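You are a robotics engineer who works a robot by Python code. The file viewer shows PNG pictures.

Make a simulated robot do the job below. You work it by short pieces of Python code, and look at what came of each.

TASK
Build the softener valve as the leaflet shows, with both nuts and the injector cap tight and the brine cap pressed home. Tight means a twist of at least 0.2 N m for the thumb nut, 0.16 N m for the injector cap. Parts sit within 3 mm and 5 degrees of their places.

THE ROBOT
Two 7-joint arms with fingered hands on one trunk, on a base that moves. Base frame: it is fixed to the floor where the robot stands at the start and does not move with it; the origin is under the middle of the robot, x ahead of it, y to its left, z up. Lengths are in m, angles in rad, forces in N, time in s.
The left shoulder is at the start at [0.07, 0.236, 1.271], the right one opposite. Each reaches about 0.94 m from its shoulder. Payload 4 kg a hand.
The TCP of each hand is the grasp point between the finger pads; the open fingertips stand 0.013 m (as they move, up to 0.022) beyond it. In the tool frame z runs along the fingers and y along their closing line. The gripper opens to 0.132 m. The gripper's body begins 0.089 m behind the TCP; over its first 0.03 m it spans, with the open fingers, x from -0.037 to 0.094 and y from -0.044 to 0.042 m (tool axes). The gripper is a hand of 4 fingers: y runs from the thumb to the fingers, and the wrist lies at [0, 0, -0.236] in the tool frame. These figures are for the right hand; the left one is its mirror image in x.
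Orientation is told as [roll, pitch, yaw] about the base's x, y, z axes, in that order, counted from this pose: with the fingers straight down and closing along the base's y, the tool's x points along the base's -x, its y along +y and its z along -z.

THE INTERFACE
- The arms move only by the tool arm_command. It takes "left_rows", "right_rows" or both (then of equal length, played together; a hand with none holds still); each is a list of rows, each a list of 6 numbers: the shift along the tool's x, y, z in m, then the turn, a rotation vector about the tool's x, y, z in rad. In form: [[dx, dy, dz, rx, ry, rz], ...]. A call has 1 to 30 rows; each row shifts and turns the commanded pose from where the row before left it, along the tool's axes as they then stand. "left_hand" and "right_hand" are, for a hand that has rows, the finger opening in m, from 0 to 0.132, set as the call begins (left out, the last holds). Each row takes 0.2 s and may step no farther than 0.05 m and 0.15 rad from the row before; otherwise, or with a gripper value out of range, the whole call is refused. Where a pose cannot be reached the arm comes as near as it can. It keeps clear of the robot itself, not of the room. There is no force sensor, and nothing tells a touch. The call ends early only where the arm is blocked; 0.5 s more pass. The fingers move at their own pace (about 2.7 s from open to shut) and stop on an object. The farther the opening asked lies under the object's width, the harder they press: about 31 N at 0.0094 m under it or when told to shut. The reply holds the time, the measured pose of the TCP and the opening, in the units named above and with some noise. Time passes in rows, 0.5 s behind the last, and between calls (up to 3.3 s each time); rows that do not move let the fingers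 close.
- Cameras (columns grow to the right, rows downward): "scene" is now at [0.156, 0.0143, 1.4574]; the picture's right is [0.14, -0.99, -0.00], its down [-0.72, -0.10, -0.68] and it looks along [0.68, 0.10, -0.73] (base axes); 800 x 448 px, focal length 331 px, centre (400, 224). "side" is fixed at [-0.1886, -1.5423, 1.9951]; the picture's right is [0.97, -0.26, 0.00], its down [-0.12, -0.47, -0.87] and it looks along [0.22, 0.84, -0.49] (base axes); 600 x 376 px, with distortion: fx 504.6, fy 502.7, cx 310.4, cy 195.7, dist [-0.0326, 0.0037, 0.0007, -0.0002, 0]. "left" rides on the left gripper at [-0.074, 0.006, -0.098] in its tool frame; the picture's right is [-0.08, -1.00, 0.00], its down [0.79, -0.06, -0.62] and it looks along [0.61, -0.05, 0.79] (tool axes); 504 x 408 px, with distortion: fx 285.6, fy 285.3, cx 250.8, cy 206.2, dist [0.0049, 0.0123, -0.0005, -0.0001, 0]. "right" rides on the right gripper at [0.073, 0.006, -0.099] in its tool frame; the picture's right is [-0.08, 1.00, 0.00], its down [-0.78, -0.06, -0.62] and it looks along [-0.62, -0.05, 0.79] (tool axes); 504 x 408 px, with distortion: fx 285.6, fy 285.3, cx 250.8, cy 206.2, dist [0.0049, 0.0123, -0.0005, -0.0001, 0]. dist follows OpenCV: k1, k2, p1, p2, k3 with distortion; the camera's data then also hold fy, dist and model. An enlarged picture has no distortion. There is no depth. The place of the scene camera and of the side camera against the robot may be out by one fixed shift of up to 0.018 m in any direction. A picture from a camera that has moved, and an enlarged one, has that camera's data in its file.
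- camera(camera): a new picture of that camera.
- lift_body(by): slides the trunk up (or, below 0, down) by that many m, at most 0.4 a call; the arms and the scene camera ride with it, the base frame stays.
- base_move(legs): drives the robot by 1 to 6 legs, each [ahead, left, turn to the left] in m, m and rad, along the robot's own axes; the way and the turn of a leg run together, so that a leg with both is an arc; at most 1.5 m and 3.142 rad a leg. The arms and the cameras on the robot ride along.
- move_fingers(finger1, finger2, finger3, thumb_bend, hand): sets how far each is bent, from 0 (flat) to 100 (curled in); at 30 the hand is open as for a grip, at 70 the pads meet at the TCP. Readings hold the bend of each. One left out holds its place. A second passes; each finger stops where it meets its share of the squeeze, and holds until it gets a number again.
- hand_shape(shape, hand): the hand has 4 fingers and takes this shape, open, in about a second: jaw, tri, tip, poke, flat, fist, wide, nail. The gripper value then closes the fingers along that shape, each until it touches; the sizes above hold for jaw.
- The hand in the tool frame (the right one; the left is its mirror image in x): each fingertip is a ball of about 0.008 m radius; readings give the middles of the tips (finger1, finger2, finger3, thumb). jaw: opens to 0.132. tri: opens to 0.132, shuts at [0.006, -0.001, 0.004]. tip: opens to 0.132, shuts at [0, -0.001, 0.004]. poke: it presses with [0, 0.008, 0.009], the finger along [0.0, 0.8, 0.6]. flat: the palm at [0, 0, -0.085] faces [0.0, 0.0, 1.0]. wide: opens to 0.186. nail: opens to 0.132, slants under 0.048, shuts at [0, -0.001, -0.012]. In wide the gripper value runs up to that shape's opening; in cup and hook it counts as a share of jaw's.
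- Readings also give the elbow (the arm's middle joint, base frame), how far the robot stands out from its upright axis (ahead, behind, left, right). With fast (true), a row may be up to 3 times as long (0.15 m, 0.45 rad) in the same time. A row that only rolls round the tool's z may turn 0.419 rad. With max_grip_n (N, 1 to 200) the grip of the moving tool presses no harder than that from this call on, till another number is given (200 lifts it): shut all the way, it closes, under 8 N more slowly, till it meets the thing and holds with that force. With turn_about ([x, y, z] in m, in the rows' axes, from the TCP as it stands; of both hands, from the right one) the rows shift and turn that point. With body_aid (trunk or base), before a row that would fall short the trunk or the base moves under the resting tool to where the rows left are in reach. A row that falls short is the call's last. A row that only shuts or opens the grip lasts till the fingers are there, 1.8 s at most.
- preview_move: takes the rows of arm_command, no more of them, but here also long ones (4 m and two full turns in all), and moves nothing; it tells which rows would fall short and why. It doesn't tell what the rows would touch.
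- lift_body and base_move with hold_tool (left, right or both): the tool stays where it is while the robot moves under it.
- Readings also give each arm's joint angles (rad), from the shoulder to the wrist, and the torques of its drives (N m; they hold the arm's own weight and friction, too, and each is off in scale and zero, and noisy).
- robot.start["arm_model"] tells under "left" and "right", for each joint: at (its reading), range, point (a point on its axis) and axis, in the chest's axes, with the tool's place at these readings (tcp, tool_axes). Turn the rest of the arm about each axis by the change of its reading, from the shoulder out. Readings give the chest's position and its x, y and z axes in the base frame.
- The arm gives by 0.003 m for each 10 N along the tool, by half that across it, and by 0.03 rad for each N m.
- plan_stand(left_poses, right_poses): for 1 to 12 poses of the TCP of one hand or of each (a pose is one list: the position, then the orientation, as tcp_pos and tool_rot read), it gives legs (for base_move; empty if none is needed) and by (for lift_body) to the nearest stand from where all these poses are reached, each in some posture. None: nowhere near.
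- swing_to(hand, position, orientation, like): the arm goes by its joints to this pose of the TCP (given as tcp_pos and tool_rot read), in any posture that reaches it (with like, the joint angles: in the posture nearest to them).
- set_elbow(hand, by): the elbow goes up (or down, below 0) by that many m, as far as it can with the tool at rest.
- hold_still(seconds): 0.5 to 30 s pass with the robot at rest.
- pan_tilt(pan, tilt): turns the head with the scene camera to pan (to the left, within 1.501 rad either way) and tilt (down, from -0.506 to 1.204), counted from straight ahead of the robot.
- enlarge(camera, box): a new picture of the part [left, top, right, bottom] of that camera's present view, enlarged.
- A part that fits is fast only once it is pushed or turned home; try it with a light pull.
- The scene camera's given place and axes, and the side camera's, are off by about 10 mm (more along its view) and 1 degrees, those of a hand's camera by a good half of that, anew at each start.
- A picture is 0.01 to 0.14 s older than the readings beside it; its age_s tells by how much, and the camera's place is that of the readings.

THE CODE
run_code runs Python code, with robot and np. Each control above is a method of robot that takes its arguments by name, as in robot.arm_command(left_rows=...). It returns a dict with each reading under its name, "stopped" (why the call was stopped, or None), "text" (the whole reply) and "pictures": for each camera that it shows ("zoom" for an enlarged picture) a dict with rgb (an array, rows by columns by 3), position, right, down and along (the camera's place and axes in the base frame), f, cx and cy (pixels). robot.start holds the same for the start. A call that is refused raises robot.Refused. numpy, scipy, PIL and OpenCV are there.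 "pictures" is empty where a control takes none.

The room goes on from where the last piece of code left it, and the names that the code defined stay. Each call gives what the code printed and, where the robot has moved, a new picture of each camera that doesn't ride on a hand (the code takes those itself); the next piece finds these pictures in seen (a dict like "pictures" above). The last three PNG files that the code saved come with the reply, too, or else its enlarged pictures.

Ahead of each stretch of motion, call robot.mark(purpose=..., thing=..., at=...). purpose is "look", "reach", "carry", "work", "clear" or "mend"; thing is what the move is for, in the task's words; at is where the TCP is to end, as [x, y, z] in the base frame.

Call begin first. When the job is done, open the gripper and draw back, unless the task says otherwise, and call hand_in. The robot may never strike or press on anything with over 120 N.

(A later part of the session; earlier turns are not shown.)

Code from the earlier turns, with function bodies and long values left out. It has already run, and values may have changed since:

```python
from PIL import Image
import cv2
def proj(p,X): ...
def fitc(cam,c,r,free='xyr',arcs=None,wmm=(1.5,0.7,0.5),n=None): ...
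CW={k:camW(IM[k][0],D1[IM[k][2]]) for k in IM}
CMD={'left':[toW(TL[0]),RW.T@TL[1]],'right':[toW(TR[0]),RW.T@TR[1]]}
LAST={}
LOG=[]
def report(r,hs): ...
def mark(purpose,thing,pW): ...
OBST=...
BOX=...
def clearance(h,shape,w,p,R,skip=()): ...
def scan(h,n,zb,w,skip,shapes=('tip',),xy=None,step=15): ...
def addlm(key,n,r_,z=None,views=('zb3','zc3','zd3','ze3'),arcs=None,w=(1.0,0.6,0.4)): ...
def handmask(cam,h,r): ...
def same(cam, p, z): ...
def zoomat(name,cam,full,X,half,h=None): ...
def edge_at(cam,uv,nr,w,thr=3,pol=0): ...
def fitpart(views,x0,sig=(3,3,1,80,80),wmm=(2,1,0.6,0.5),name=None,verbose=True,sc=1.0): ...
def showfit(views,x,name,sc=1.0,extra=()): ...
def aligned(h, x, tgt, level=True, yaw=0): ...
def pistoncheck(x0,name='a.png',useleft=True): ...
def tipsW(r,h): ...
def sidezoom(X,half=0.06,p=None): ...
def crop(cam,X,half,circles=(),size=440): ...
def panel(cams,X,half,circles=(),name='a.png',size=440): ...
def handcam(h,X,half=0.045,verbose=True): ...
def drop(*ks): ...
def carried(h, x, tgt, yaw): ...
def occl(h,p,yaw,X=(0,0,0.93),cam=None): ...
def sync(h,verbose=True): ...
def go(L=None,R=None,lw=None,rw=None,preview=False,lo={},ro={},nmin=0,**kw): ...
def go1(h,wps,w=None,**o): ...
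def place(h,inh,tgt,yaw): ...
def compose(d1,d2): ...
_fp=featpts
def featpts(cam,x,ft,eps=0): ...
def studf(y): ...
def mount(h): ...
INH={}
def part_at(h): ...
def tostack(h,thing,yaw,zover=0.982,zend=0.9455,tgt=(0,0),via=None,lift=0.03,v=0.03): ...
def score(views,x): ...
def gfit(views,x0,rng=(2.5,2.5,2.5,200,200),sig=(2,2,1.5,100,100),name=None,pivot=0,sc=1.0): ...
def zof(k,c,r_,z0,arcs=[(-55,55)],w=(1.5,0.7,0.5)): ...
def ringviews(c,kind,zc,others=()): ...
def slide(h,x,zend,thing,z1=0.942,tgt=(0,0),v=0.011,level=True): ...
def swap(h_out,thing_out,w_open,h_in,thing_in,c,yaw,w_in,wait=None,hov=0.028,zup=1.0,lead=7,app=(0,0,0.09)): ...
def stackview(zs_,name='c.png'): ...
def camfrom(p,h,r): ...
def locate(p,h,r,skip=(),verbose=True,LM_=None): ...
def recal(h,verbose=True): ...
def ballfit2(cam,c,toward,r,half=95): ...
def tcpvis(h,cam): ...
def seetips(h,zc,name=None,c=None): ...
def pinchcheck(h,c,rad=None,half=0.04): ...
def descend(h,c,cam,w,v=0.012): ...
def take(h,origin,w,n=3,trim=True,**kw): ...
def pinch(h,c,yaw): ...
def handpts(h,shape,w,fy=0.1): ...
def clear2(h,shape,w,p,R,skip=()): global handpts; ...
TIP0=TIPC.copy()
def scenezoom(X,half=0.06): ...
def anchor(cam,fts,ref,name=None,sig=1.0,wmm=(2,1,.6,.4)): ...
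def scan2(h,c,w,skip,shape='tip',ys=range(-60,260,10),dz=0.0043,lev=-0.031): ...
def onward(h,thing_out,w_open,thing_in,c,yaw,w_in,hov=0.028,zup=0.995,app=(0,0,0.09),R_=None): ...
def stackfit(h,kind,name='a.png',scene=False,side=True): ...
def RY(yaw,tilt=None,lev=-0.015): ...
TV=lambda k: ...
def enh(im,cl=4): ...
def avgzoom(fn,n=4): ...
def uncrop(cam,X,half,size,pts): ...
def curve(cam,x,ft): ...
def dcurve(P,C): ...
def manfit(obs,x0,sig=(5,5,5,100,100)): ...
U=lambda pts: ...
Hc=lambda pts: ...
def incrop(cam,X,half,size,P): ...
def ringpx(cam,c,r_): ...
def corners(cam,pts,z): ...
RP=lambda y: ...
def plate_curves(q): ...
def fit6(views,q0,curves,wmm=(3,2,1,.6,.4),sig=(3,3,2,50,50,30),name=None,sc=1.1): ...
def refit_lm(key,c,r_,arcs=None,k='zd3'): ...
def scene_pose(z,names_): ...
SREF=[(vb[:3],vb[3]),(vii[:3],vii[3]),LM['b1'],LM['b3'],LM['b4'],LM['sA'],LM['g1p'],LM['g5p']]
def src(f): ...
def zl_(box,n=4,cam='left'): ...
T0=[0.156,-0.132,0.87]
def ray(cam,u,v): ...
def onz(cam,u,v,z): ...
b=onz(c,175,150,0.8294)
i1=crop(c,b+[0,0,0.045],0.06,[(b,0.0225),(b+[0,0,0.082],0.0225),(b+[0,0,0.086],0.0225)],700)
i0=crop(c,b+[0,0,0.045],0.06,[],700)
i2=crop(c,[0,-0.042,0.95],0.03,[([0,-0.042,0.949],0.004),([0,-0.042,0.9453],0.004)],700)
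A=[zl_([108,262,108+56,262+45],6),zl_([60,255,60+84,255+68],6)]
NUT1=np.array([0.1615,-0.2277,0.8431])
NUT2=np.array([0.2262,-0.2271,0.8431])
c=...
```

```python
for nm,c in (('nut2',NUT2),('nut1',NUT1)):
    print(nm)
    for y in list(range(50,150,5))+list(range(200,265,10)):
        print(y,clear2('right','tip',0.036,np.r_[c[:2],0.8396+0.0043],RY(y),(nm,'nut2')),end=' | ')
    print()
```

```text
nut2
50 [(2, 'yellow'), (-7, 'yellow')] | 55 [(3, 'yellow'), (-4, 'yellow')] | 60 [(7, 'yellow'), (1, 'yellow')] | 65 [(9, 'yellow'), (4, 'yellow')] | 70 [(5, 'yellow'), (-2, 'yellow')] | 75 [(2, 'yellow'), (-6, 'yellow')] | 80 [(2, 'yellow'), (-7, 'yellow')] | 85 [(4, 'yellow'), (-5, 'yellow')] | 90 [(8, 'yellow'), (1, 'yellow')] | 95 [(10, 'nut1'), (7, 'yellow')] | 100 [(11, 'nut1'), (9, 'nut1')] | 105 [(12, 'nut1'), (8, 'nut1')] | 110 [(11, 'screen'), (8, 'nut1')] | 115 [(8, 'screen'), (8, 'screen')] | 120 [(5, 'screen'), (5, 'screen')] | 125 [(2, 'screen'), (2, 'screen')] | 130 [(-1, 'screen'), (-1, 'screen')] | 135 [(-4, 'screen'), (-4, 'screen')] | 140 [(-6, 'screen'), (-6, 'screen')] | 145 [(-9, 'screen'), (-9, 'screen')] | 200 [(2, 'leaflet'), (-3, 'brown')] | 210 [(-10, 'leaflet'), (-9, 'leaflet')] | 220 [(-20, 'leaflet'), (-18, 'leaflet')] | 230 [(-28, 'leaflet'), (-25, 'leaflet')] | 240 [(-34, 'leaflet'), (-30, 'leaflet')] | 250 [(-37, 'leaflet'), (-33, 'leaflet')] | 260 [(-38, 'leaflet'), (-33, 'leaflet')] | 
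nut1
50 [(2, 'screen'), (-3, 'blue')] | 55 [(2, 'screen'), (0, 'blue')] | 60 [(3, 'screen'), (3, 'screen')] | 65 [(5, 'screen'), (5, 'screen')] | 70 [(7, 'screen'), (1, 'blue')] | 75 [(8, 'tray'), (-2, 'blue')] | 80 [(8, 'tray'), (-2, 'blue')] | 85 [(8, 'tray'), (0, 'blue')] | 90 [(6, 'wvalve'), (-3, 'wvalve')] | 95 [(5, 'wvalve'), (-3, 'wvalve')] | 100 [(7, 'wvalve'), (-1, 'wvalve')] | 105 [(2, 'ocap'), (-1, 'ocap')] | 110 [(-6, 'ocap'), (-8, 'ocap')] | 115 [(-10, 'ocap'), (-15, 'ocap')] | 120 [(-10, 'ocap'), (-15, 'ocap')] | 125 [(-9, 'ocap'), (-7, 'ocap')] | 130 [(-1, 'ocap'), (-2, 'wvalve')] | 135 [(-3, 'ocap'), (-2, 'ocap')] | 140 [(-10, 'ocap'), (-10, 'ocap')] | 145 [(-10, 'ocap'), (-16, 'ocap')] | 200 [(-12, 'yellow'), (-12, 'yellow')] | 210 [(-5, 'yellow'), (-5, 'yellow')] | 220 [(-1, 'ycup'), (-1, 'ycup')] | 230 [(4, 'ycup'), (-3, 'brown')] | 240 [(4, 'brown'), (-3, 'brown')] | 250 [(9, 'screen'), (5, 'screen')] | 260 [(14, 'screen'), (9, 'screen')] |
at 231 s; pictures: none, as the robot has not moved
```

```python
p,R=CMD['right']
mark('clear','plate',[0.05,-0.06,1.0])
r=go1('right',[(np.r_[p[:2],0.995],R,0.02),([0.05,-0.06,1.005],RY(94))],v=0.028)
cN=np.r_[NUT2[:2],0.8394]; hv=pinch('right',cN+[0,0,0.028],105)
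mark('reach','thumb nut',hv[0])
r=robot.hand_shape(shape='tip',hand='right'); LAST.update(r)
r=go1('right',[(hv[0]+[-0.01,0.01,0.10],RY(104),0.05),hv],0.038,v=0.03,max_grip_n=10)
zc=handcam('right',cN,0.045)
panel([zc,sidezoom(cN,0.05)],cN+[0,0,0.01],0.045,[(NUT2,0.013),(NUT2,0.0048)],'a.png',600)
```

```text
t233.2 right W [  51.5  -59.8 1005.1] yaw 94.0 err [1.5 0.2 0.1] [ 4.  6. -0.] w 63.7 q [ 1.99  0.32 -1.89  2.05 -1.22  0.29  0.12] zc 1.2688
t237.4 right W [ 222.8 -227.1  871.3] yaw 105.2 err [-1.   0.  -0.4] [-1.  3.  4.] w 38.0 q [ 1.77  0.49 -2.21  1.47 -1.06  0.24 -0.81] zc 1.269
locate right d [-0.1  0.8 -0.4  1.4 -1.8  0.2] n 5 res 0.65 []
at 237 s; pictures: scene, side, a.png
```

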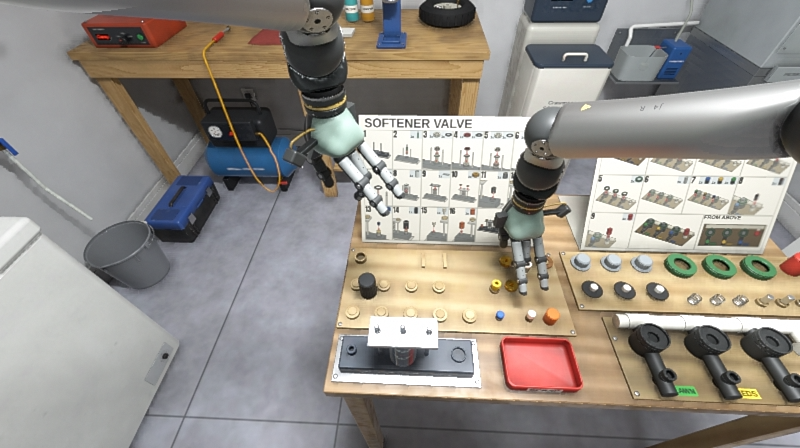

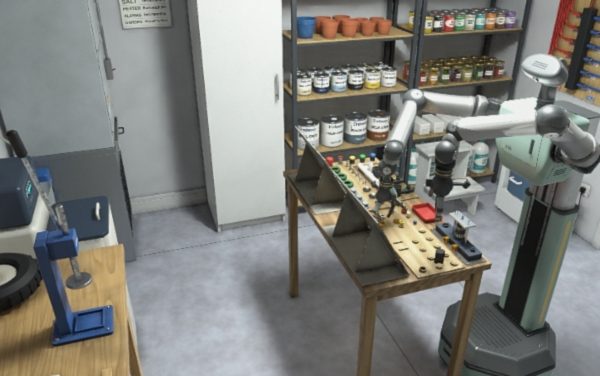

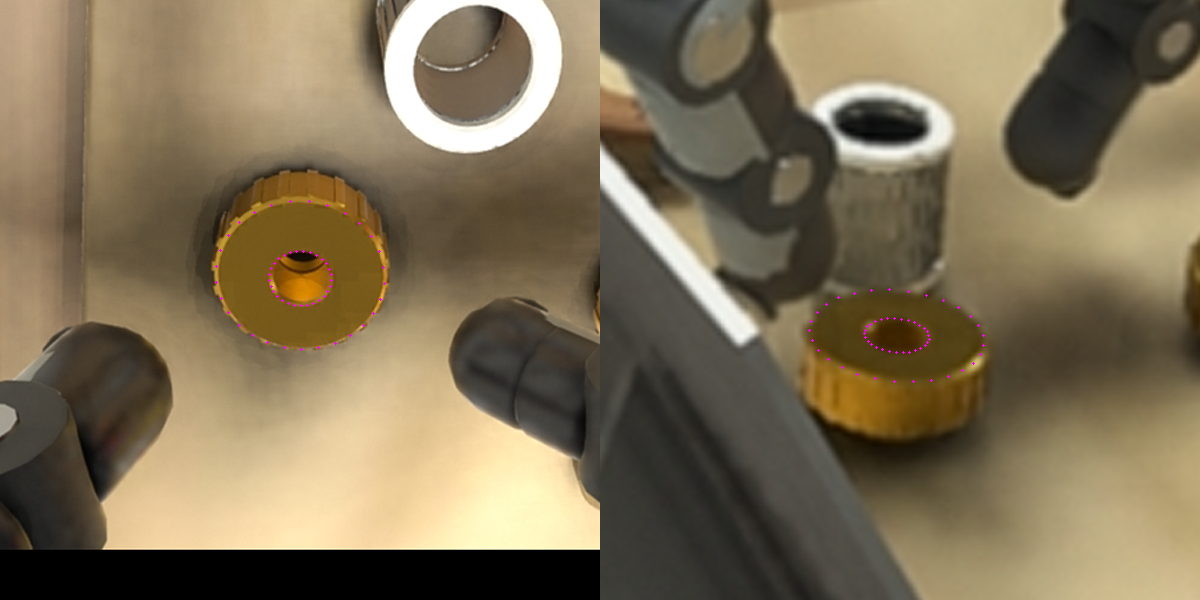

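```python
zs=avgzoom(lambda:sidezoom([0,0,0.93],0.065),4); zz=scene_pose(scenezoom([0,0,0.9],0.08),SREF)
qq=fit6([(zs,['L','Lb','far','hM']),(zz,['R','L','far','near','nearb'])],[0,0,0.943,0,0,0],plate_curves,name='b.png',sc=1.4)
r=descend('right',cN,zc,None)
zc=pinchcheck('right',cN)
panel([zc,sidezoom(cN,0.05)],cN+[0,0,0.003],0.035,[(NUT2,0.013),(NUT2,0.0048)],'a.png',600)
print(r['right_fingertips'],r['right_joint torques'])
```

```text
scene d [ 0.25 -0.21  1.17  0.25  0.12 -0.01] 8 0.96
fit6 [  0.13  -0.46 942.98  -0.62  -0.44   1.49] [('L', -0.01, 0.03, 24), ('Lb', -1.07, 1.07, 23), ('far', 0.03, 0.04, 24), ('hM', -0.26, 0.27, 40), ('R', -0.02, 0.07, 24), ('L', 0.03, 0.05, 24), ('far', 0.03, 0.08, 24), ('near', 0.03, 0.03, 24), ('nearb', -0.54, 0.54, 13)]
tips read [ 224.8 -226.5  867.3] seen [ 225.  -226.2  868. ] aim [ 226.2 -227.1  839.4]
t239.6 right W [ 223.4 -226.9  843.8] yaw 105.2 err [-1.6  1.   0.5] [-1.  3.  4.] w 38.0 q [ 1.71  0.48 -2.19  1.42 -1.04  0.21 -0.83] zc 1.2665
locate right d [-0.3 -0.3  0.2  0.9 -0.9  0.4] n 2 res 0.05 []
pinch off (tool axes) seen [-0.7  0.2  0. ] read [-1.   0.6 -0.4]
[[0.0236, 0.1031, -0.013], [0.0006, 0.0267, 0.0055], [-0.0232, 0.1031, -0.0124], [0.0002, -0.0289, 0.0049]] [20.53, 0.42, 7.28, -1.27, -0.18, 0.15, 0.14]
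at 240 s; pictures: scene, side, b.png, a.png
```

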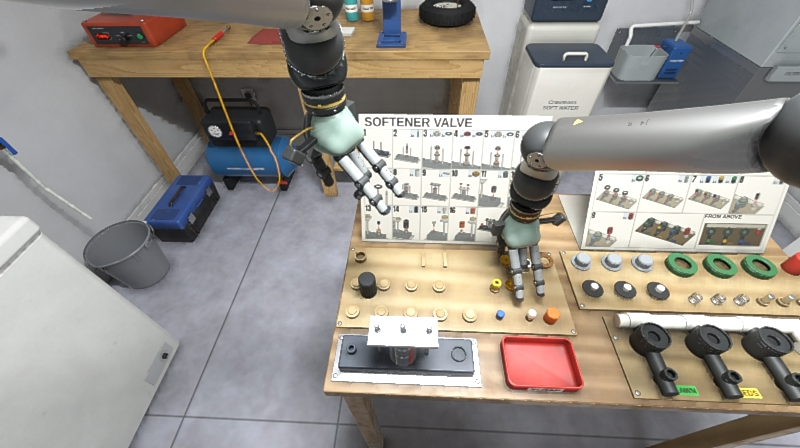

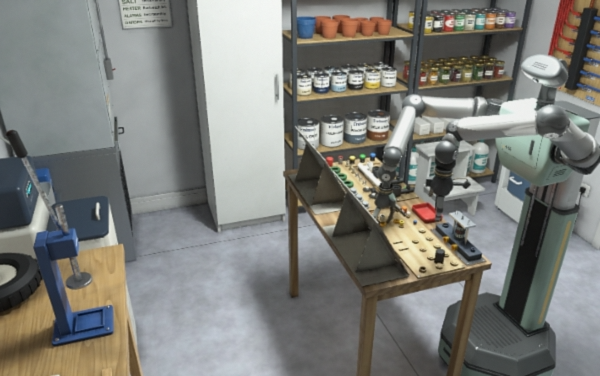

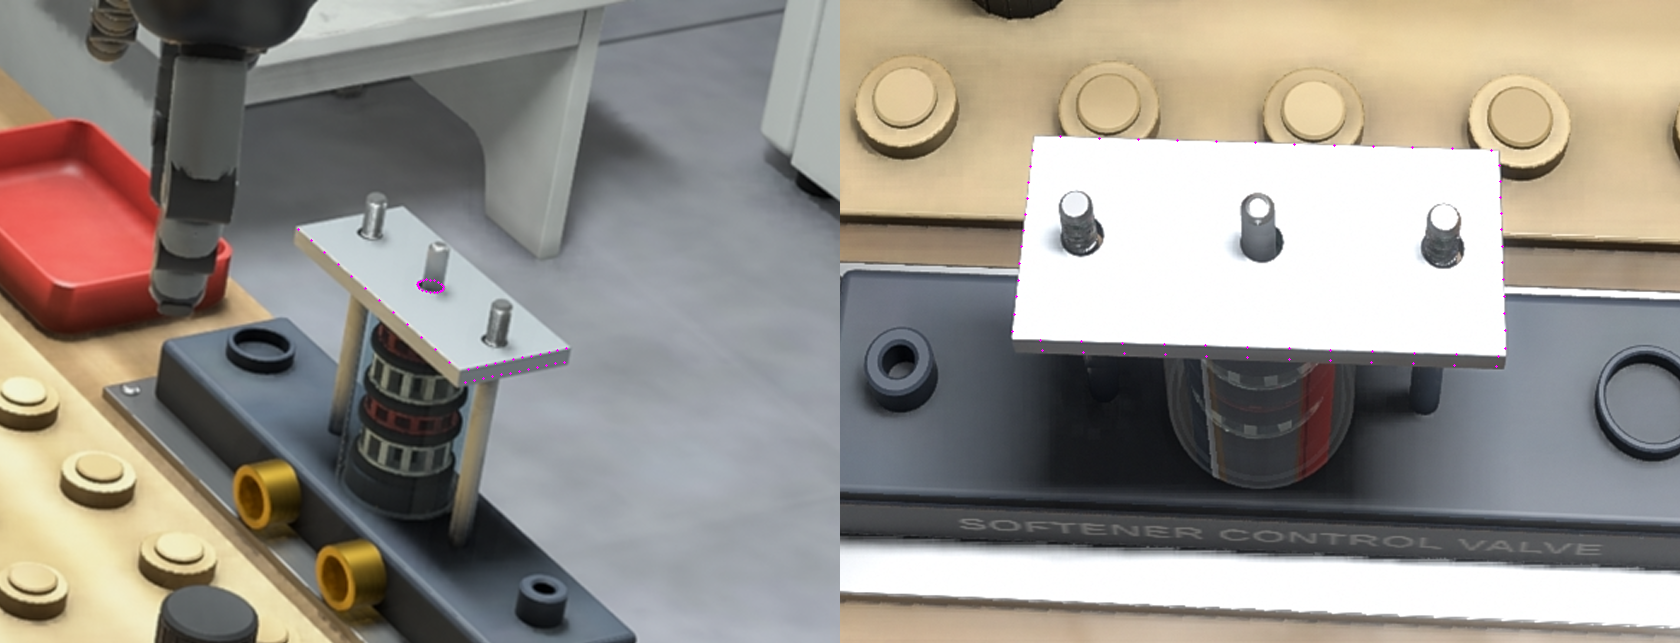

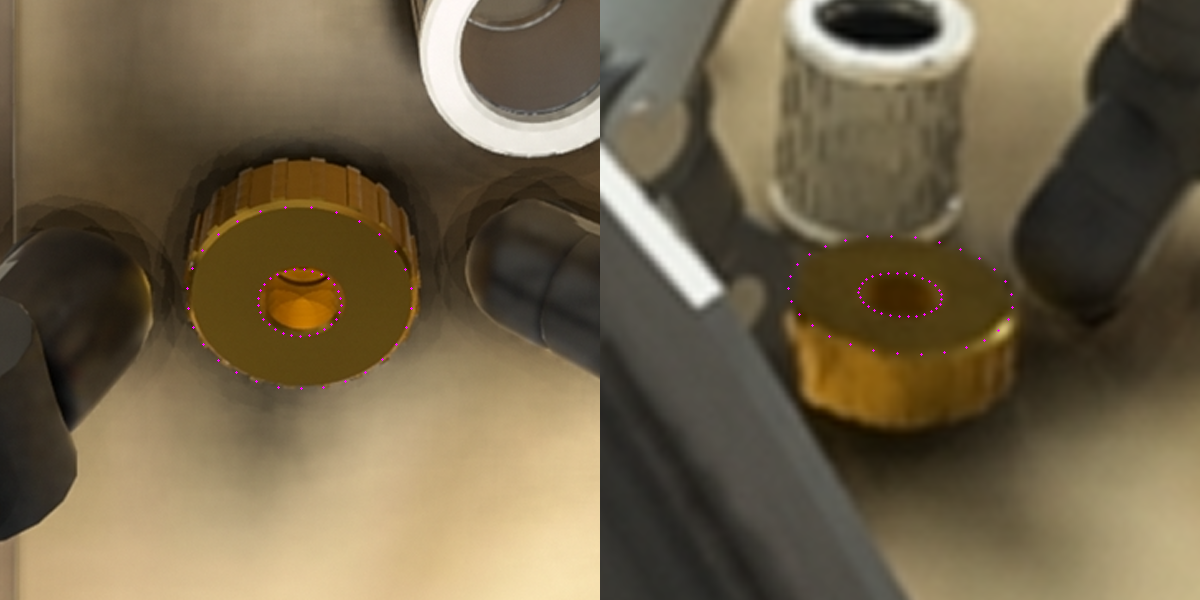

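```python
NUTO=np.r_[NUT2[:2],0.8294]
r=take('right',NUTO,0.019,n=6,max_grip_n=12)
print(r['right_bend'],r['right_fingertips'])
zc=handcam('right',cN,0.04)
panel([zc,sidezoom(cN,0.05)],cN+[0,0,0.003],0.035,[(NUT2,0.013),(NUT2,0.0048)],'a.png',600)
```

```text
t242.1 right W [ 225.9 -228.9  842.7] yaw 105.2 err [ 0.3 -0.3 -0.5] [-1.  3.  4.] w 24.5 q [ 1.71  0.48 -2.2   1.42 -1.04  0.21 -0.83] zc 1.2665
  tips [[-0.2, 18.3, 4.3], [-0.5, -19.4, 3.6]]
[17.0, 64.0, 22.0, 62.0] [[0.0228, 0.0878, -0.0003], [-0.0002, 0.0183, 0.0043], [-0.0229, 0.0822, 0.0014], [-0.0005, -0.0194, 0.0036]]
locate right d [ 1.3  1.   0.4  0.4 -0.5  1.5] n 2 res 0.19 []
at 243 s; pictures: scene, side, a.png
```

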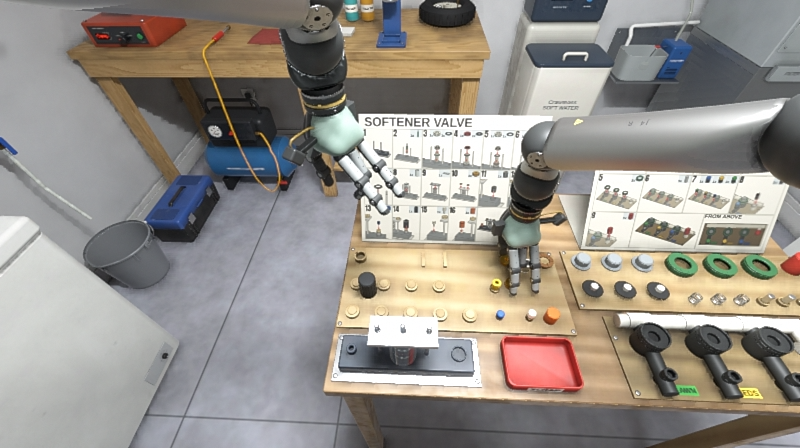

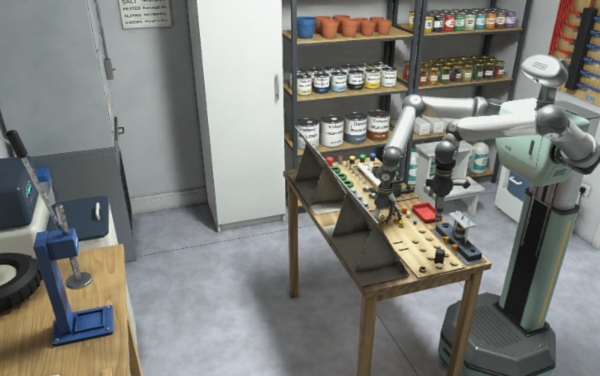

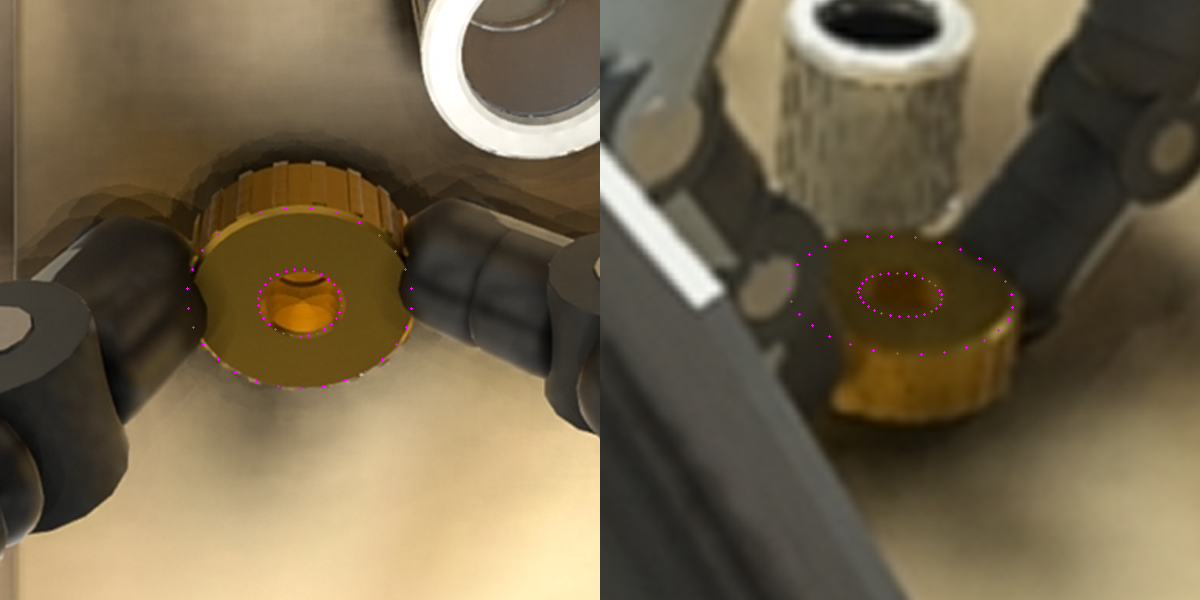

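```python
drop('nut2')
SL=np.array([-0.0001,0.0418]); SR=np.array([-0.0002,-0.042])
o=part_at('right'); h='right'
wps=[(*place(h,INH[h],o+[0,0,0.04],105),0.015),(*place(h,INH[h],[0.15,-0.19,0.99],118),0.05),(*place(h,INH[h],[*SL,0.997],150),0.008),place(h,INH[h],[*SL,0.986],150)]
mark('carry','thumb nut',place(h,INH[h],[*SL,0.951],150)[0])
r=go1(h,wps,v=0.028)
print(r['right_bend'],r['right_fingertips'])
X=np.r_[SL,0.985]
zc=handcam('right',X,0.04); zs=sidezoom(X,0.05); zz=scenezoom(X,0.05)
panel([zc,zs,zz],X,0.04,[([*SL,0.9997],0.013),([*SL,0.9997],0.0048),([*SL,0.9664],0.003)],'a.png',600)
```

```text
t247.6 right W [  0.7  40.2 999.7] yaw 150.0 err [ 0.2 -0.1 -0.1] [6. 5. 0.] w 24.6 q [ 1.99  0.02 -1.82  1.96 -1.2   0.3  -0.63] zc 1.2694
[17.0, 64.0, 26.0, 62.0] [[0.0228, 0.0878, -0.0003], [-0.0002, 0.0183, 0.0043], [-0.0228, 0.0792, 0.0027], [-0.0005, -0.0194, 0.0036]]
locate right d [-0.3  0.2 -1.1  0.1 -0.4 -1.6] n 2 res 1.62 []
at 248 s; pictures: scene, side, a.png
```

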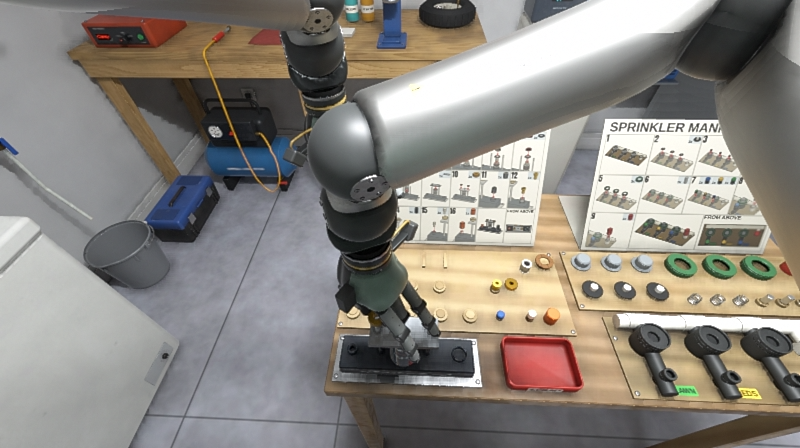

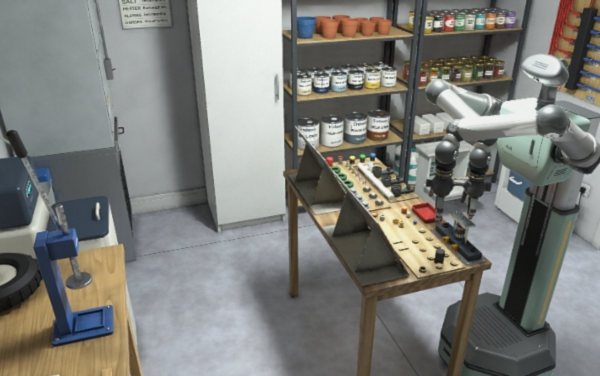

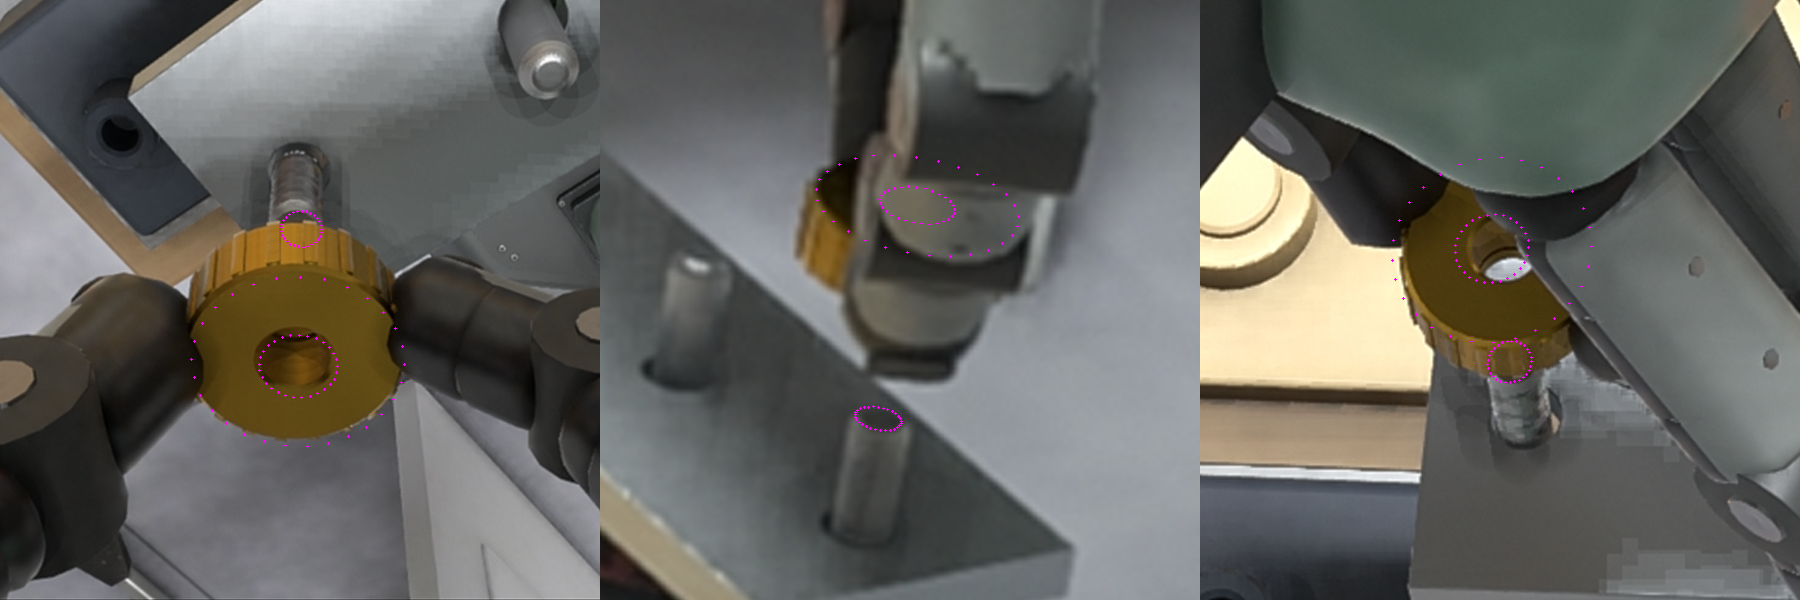

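```python
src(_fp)
zc=avgzoom(lambda:handcam('right',X,0.035,verbose=False),2); zz=scene_pose(scenezoom([0,0,0.93],0.1),SREF)
zz2=scenezoom(X,0.03); zz2['position']=zz['position']; 
for k_ in ('right','down','along'): zz2[k_]=zz[k_]
im=np.concatenate([cv2.resize(enh(zc['rgb']),None,fx=2,fy=2,interpolation=cv2.INTER_CUBIC),cv2.resize(enh(zz2['rgb'])[20:428,200:600],None,fx=2,fy=2,interpolation=cv2.INTER_CUBIC)],1)
Image.fromarray(im).save('a.png')
for c in (zc,zz2):
    for P,rr in (([*SL,0.9664],0.003),([0,0,0.967],0.003),([*SL,0.999],0.0048)):
        v,e,E=fitc(c,np.array(P),rr,wmm=(1.5,.7,.5)); print((v*1000).round(2),e,len(E))
```

```text
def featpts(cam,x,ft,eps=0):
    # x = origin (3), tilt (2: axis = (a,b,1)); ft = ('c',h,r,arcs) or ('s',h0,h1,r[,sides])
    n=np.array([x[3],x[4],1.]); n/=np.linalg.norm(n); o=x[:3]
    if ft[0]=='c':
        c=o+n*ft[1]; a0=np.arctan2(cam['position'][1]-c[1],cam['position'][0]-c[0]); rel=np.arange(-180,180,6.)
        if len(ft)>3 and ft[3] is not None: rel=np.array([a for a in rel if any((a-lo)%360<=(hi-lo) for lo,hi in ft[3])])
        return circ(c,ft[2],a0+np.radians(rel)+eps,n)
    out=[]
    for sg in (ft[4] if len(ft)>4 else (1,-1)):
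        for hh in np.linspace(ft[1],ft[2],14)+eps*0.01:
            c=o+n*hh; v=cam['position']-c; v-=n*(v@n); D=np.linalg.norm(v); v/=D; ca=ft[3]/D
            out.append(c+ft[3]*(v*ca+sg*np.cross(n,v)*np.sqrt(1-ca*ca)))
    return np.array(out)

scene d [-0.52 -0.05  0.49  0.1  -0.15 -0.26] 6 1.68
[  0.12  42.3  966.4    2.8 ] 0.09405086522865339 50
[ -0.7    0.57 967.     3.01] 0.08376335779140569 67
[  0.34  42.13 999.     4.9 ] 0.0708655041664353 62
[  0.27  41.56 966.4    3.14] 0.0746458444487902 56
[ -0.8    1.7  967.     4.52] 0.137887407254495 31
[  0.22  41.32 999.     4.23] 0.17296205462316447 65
at 248 s; pictures: a.png
```

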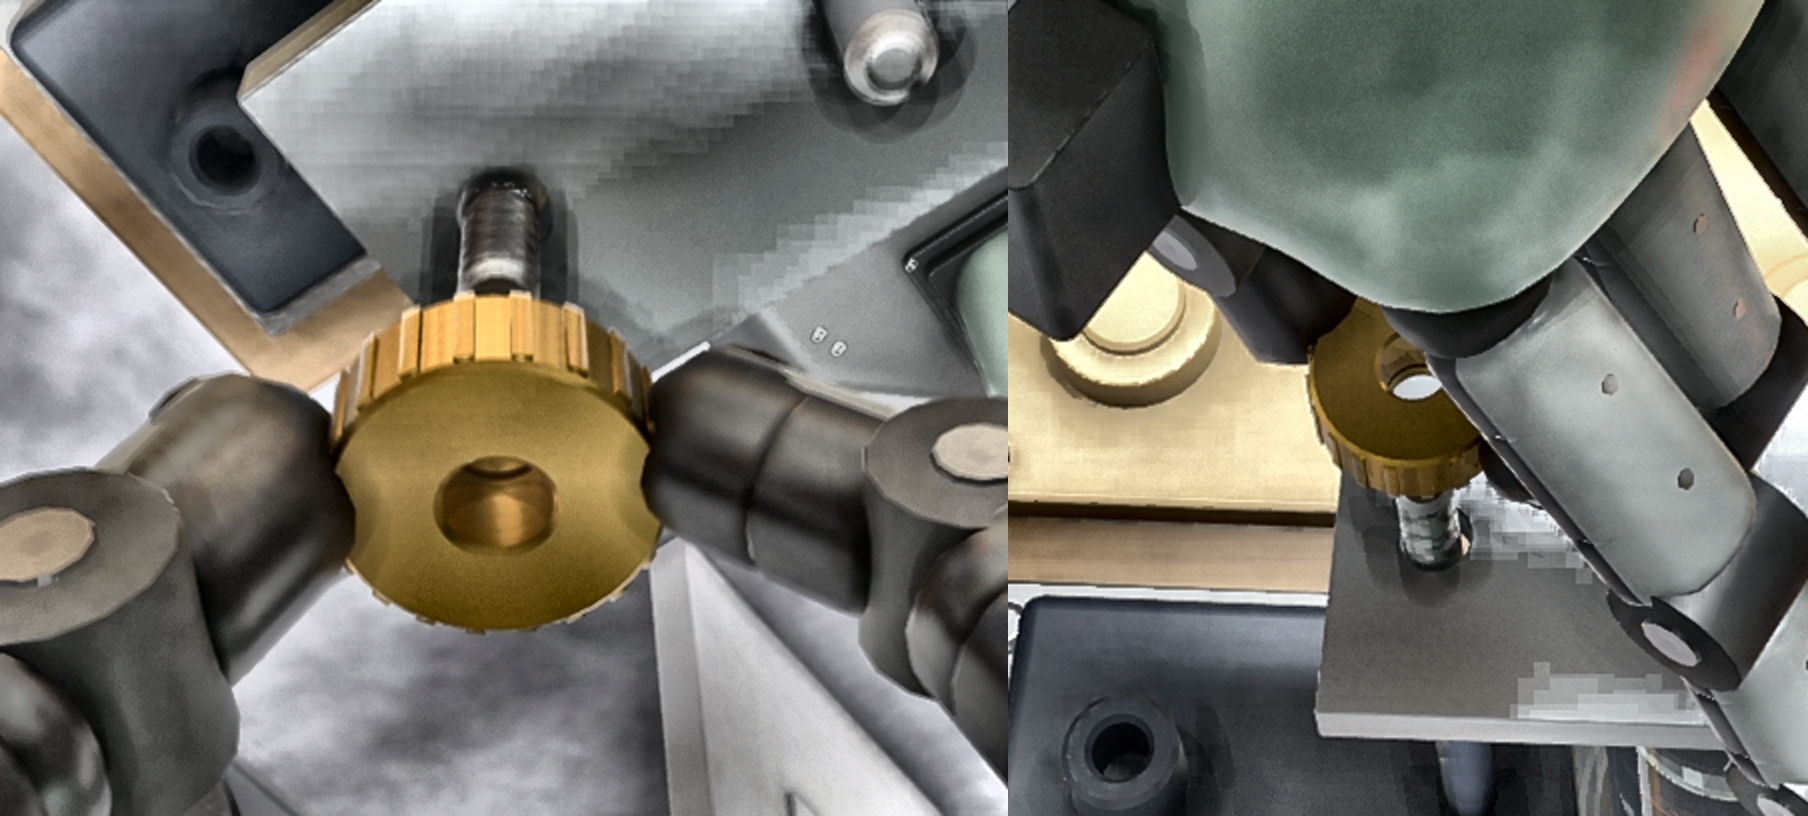

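```python
NH=0.0137
fh=[('c',NH,0.0048,None),('c',NH,0.0129,[(-50,50),(135,225)]),('c',0.004,0.0129,[(-50,50)])]
fz=[('c',NH,0.0129,[(-100,30)]),('c',0.004,0.0129,[(-60,20)]),('c',NH,0.0048,[(-130,20)])]
fs=[('c',NH,0.0129,[(-150,-80)]),('s',0.005,0.012,0.0131,(-1,))]
zs=avgzoom(lambda:sidezoom(X,0.04),4)
xn=gfit([(zc,fh),(zz2,fz),(zs,fs)],[0.0002,0.0415,0.9853,0,0],name='a.png',pivot=0.012,sc=1.3)
```

```text
global [  1.2  42.5 985.9 -24.2 -72.1] 3.06
fit [  2.25  42.3  986.06 -85.66 -44.7 ] sd [ 0.21  0.2   0.1  14.27 14.93] res [(-0.03, 0.12, 57), (0.05, 0.18, 24), (0.12, 0.12, 16), (-0.02, 0.24, 15), (0.24, 0.24, 4), (0.0, 0.17, 13), (-0.32, 0.4, 12), (-0.03, 0.04, 14)]
at 248 s; pictures: none, as the robot has not moved
```

View /workdir/runs/start0/a.png

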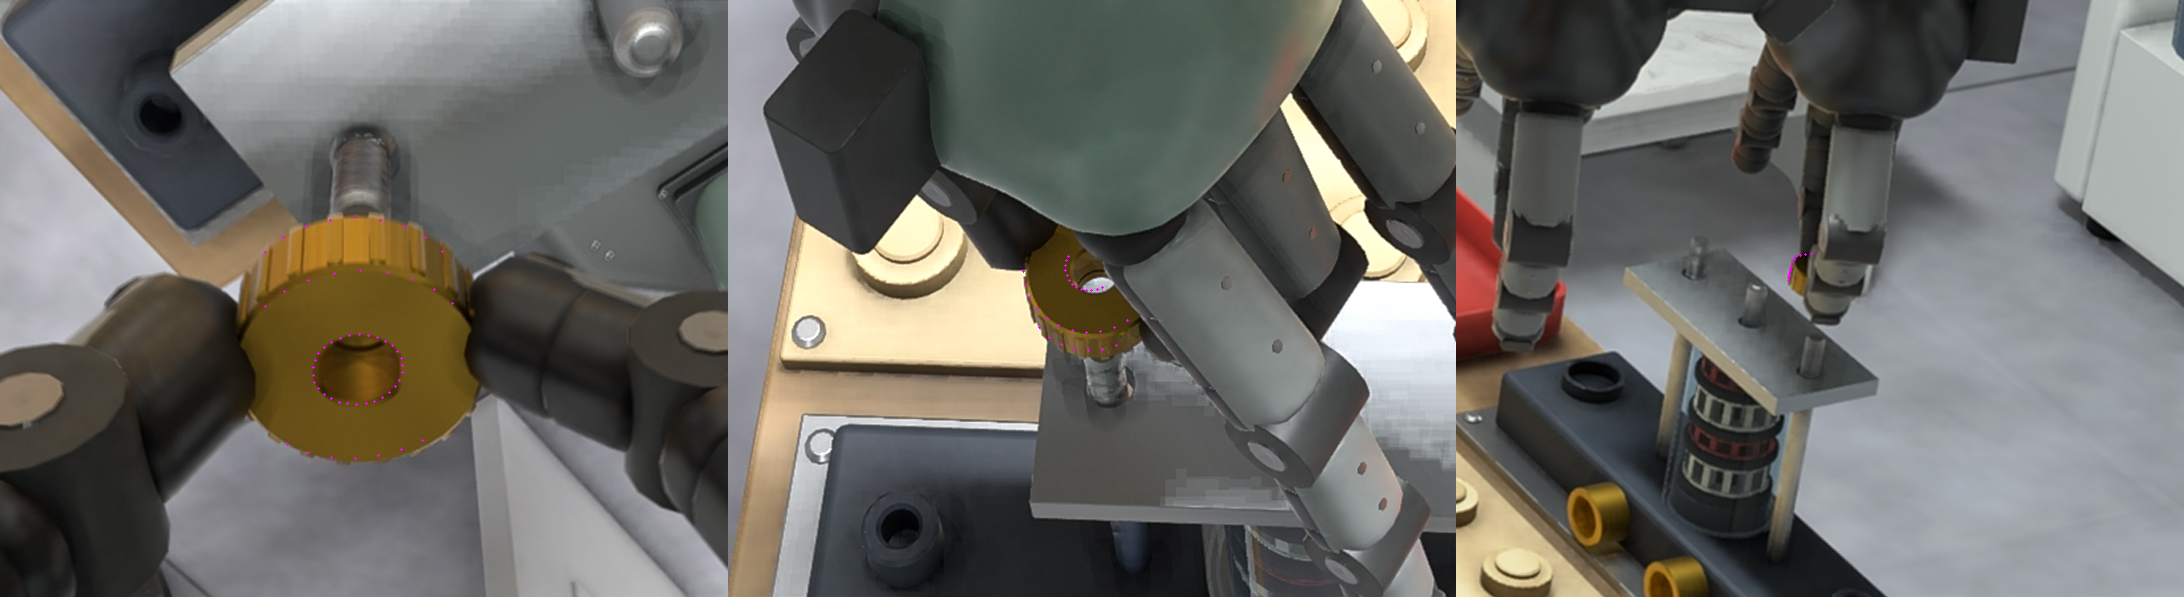

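```python
tl=np.array([-0.5,-0.866])*0.045
xn=np.r_[SL+[0.0001,-0.0002]-tl*NH,0.9989-NH,tl]
a1=aligned('right',xn,[*SL,0.970]); a2=aligned('right',xn,[*SL,0.9605])
r=go1('right',[(*a1,0.001),a2],v=0.007)
INH['right']=a2[1].T@(np.r_[SL,0.9605]-a2[0])
print(r['right_bend'],r['right_fingertips'],r['right_joint torques'])
def nutlook(S,z,name='a.png',h='right'):
    X=np.r_[S,z+0.008]
    zc=handcam(h,X,0.035); zs=sidezoom(X,0.05); zz=scenezoom(X,0.05)
    panel([zc,zs,zz],X,0.035,[([*S,z+NH],0.013),([*S,z+NH],0.0048),([*S,0.9664],0.003)],name,600); return zc,zs,zz
zc,zs,zz=nutlook(SL,0.9605)
```

```text
t249.3 right W [  0.2  40.2 977.3] yaw 150.1 err [-0.2 -0.3  2.2] [-2.  2.  1.] w 24.8 q [ 1.95 -0.03 -1.86  1.9  -1.2   0.31 -0.66] zc 1.2696
[17.0, 64.0, 26.0, 62.0] [[0.0228, 0.0878, -0.0003], [-0.0002, 0.0183, 0.0043], [-0.0228, 0.0792, 0.0027], [0.0001, -0.0199, 0.0017]] [13.93, 3.94, 6.02, -1.38, 0.14, -0.18, 0.17]
locate right d [ 0.3  1.  -1.7 -0.1  0.1 -0.5] n 3 res 1.02 []
at 249 s; pictures: scene, side, a.png
```

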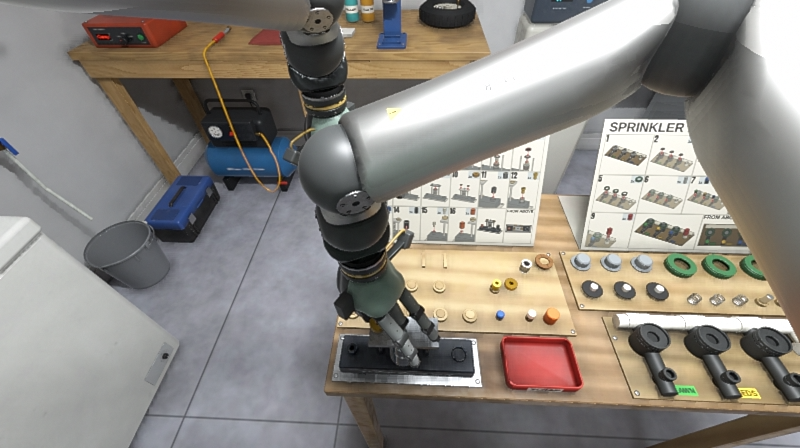

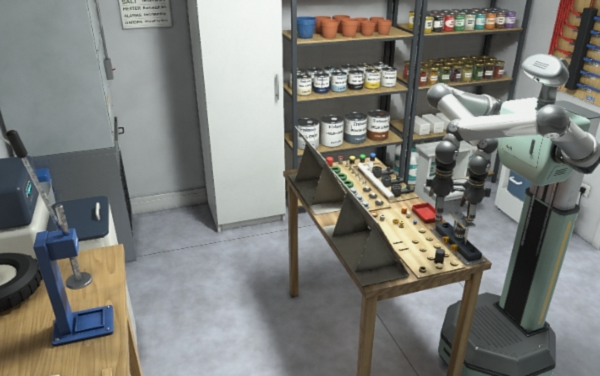

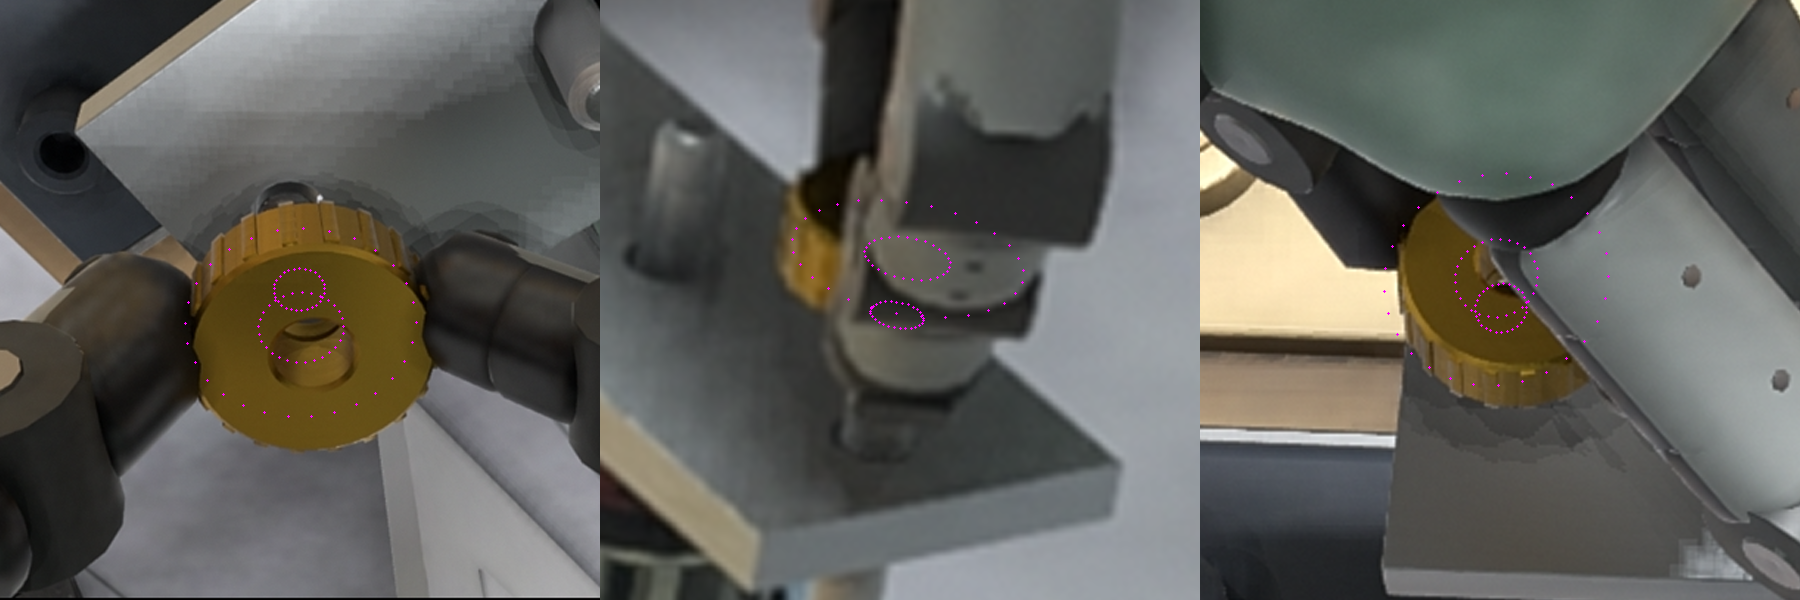

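```python
X=np.r_[SL,0.972]
def scz(X,half=0.03,ref=[0,0,0.93]):
    zz=scene_pose(scenezoom(ref,0.1),SREF); z2=scenezoom(X,half)
    for k_ in ('position','right','down','along'): z2[k_]=zz[k_]
    return z2
zc=avgzoom(lambda:handcam('right',X,0.03,verbose=False),2); zz2=scz(X); zs=avgzoom(lambda:sidezoom(X,0.04),4)
im=np.concatenate([cv2.resize(enh(zc['rgb']),None,fx=2,fy=2,interpolation=cv2.INTER_CUBIC),cv2.resize(enh(zz2['rgb'])[20:428,200:600],None,fx=2,fy=2,interpolation=cv2.INTER_CUBIC)],1)
Image.fromarray(im).save('b.png')
fh=[('c',NH,0.0048,None),('c',NH,0.0129,[(-50,50),(135,225)]),('c',0.004,0.0129,[(-50,50)])]
fz=[('c',NH,0.0129,[(-100,20)]),('c',0.004,0.0129,[(-50,10)])]
xn=gfit([(zc,fh),(zz2,fz),(zs,fs)],[0.0002,0.0418,0.9635,0,-0.08],name='c.png',pivot=0.012,sc=1.3)
```

```text
scene d [-0.55 -0.22 -0.48  0.02 -0.   -0.  ] 5 1.78
global [  0.2  42.1 965.8 -31.5 -74.7] 2.9
fit [  0.81  41.65 966.58 -49.79 -69.4 ] sd [ 0.21  0.22  0.14 13.56 16.29] res [(-0.1, 0.1, 60), (0.08, 0.08, 20), (0.15, 0.15, 13), (0.04, 0.21, 16), (0.45, 0.45, 4), (-0.03, 0.37, 12), (-0.39, 0.41, 14)]
at 249 s; pictures: b.png
```

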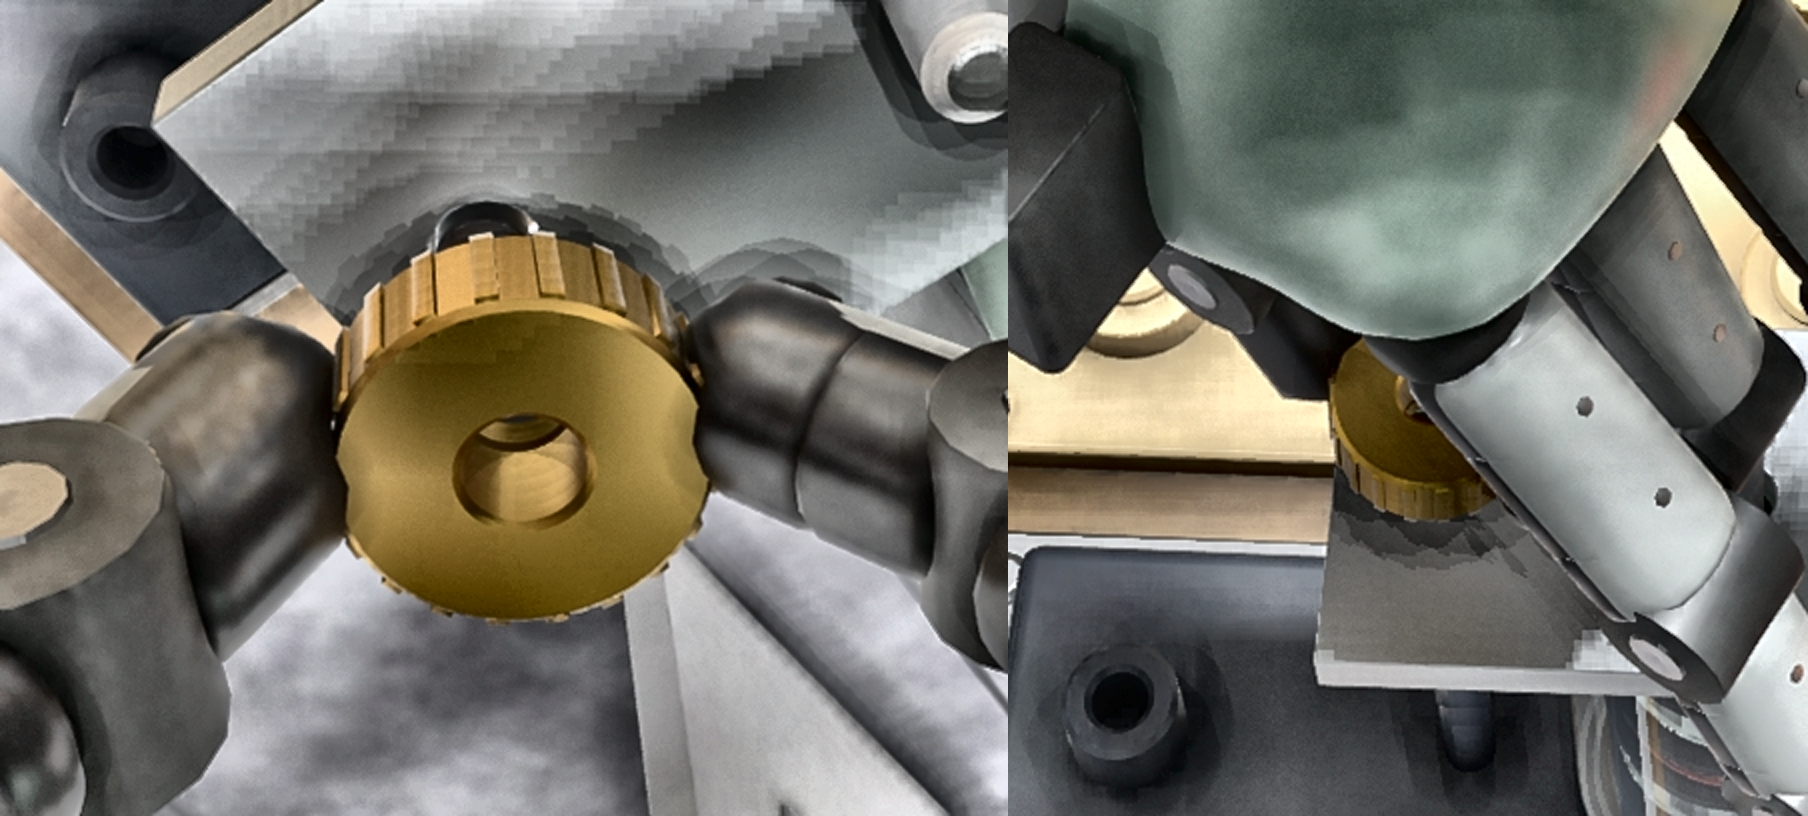

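```python
QP=np.array([0.00013,-0.00046,0.94298,0,0,0.0015])
def anchor_plate(cam,ks,name=None):
    qx=fit6([(cam,ks)],QP,plate_curves,wmm=(1.5,1,.6,.4),sig=(1,1,1,1e-3,1e-3,1e-3),name=name)
    d=QP[:3]-cam['position']; d/=np.linalg.norm(d); x=qx[:3]-QP[:3]; x-=d*(x@d)
    c=dict(cam); c['position']=cam['position']-x; print('shift',(x*1000).round(2)); return c
zsA=anchor_plate(zs,['L','far'])
zzA=anchor_plate(zz2,['L','near'])
zn=avgzoom(lambda:sidezoom(NUT1,0.03),4)
x1=fitpart([(zn,[('c',NH,0.0048,None)])],[*NUT1[:2],0.8294,0,0],sig=(1,1,1e-3,1e-3,1e-3))
for rr in (0.0129,0.0133):
    fitpart([(zn,[('s',0.005,0.012,rr)])],x1,sig=(1,1,1e-3,1e-3,1e-3))
    fitpart([(zn,[('s',0.005,0.012,rr,(-1,))])],x1,sig=(1,1,1e-3,1e-3,1e-3))
    fitpart([(zn,[('s',0.005,0.012,rr,(1,))])],x1,sig=(1,1,1e-3,1e-3,1e-3))
print(zsA['right'],CMD['right'][1][:,0])
i1=crop(zn,NUT1-[0,0,0.006],0.02,[(x1[:3]+[0,0,NH],0.013),(x1[:3]+[0,0,0.004],0.013)],600)
i2=crop(zsA,np.r_[SL,0.968],0.03,[([*SL,0.98],0.013),([*SL,0.9703],0.013),([*SL,0.955],0.004),([*SL,0.949],0.004)],600)
i3=crop(zzA,np.r_[SL,0.972],0.02,[([*SL,0.98],0.013),([*SL,0.9703],0.013),([*SL,0.98],0.0048)],600)
Image.fromarray(np.concatenate([i1,i2,i3],1)).save('a.png')
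```

```text
fit6 [ -0.6   -0.22 943.43  -0.    -0.     1.5 ] [('L', 0.0, 0.07, 24), ('far', -0.01, 0.1, 24)]
shift [-0.73  0.24  0.45]
fit6 [  0.42  -0.4  943.11  -0.     0.     1.5 ] [('L', 0.01, 0.1, 19), ('near', 0.02, 0.1, 20)]
shift [0.29 0.06 0.13]
fit [ 163.94 -226.68  829.4     0.     -0.  ] sd [0.16 0.22 0.   0.   0.  ] res [(-0.56, 0.57, 54)]
fit [ 164.12 -226.79  829.4     0.     -0.  ] sd [0.52 0.86 0.   0.   0.  ] res [(-0.0, 0.1, 14)]
fit [ 165.74 -227.72  829.4     0.     -0.  ] sd [0.51 0.87 0.   0.   0.  ] res [(-0.03, 0.05, 14)]
fit [ 164.12 -226.79  829.4     0.     -0.  ] sd [0.52 0.86 0.   0.   0.  ] res [(-0.0, 0.1, 14)]
fit [ 164.53 -226.97  829.4     0.     -0.  ] sd [0.52 0.86 0.   0.   0.  ] res [(-0.42, 0.45, 28)]
fit [ 165.38 -227.52  829.4     0.     -0.  ] sd [0.51 0.87 0.   0.   0.  ] res [(-0.01, 0.05, 14)]
fit [ 164.45 -226.99  829.4     0.     -0.  ] sd [0.52 0.86 0.   0.   0.  ] res [(-0.01, 0.09, 14)]
[-0.9445  0.3285  0.003 ] [ 0.866 -0.5   -0.   ]
at 249 s; pictures: a.png
```

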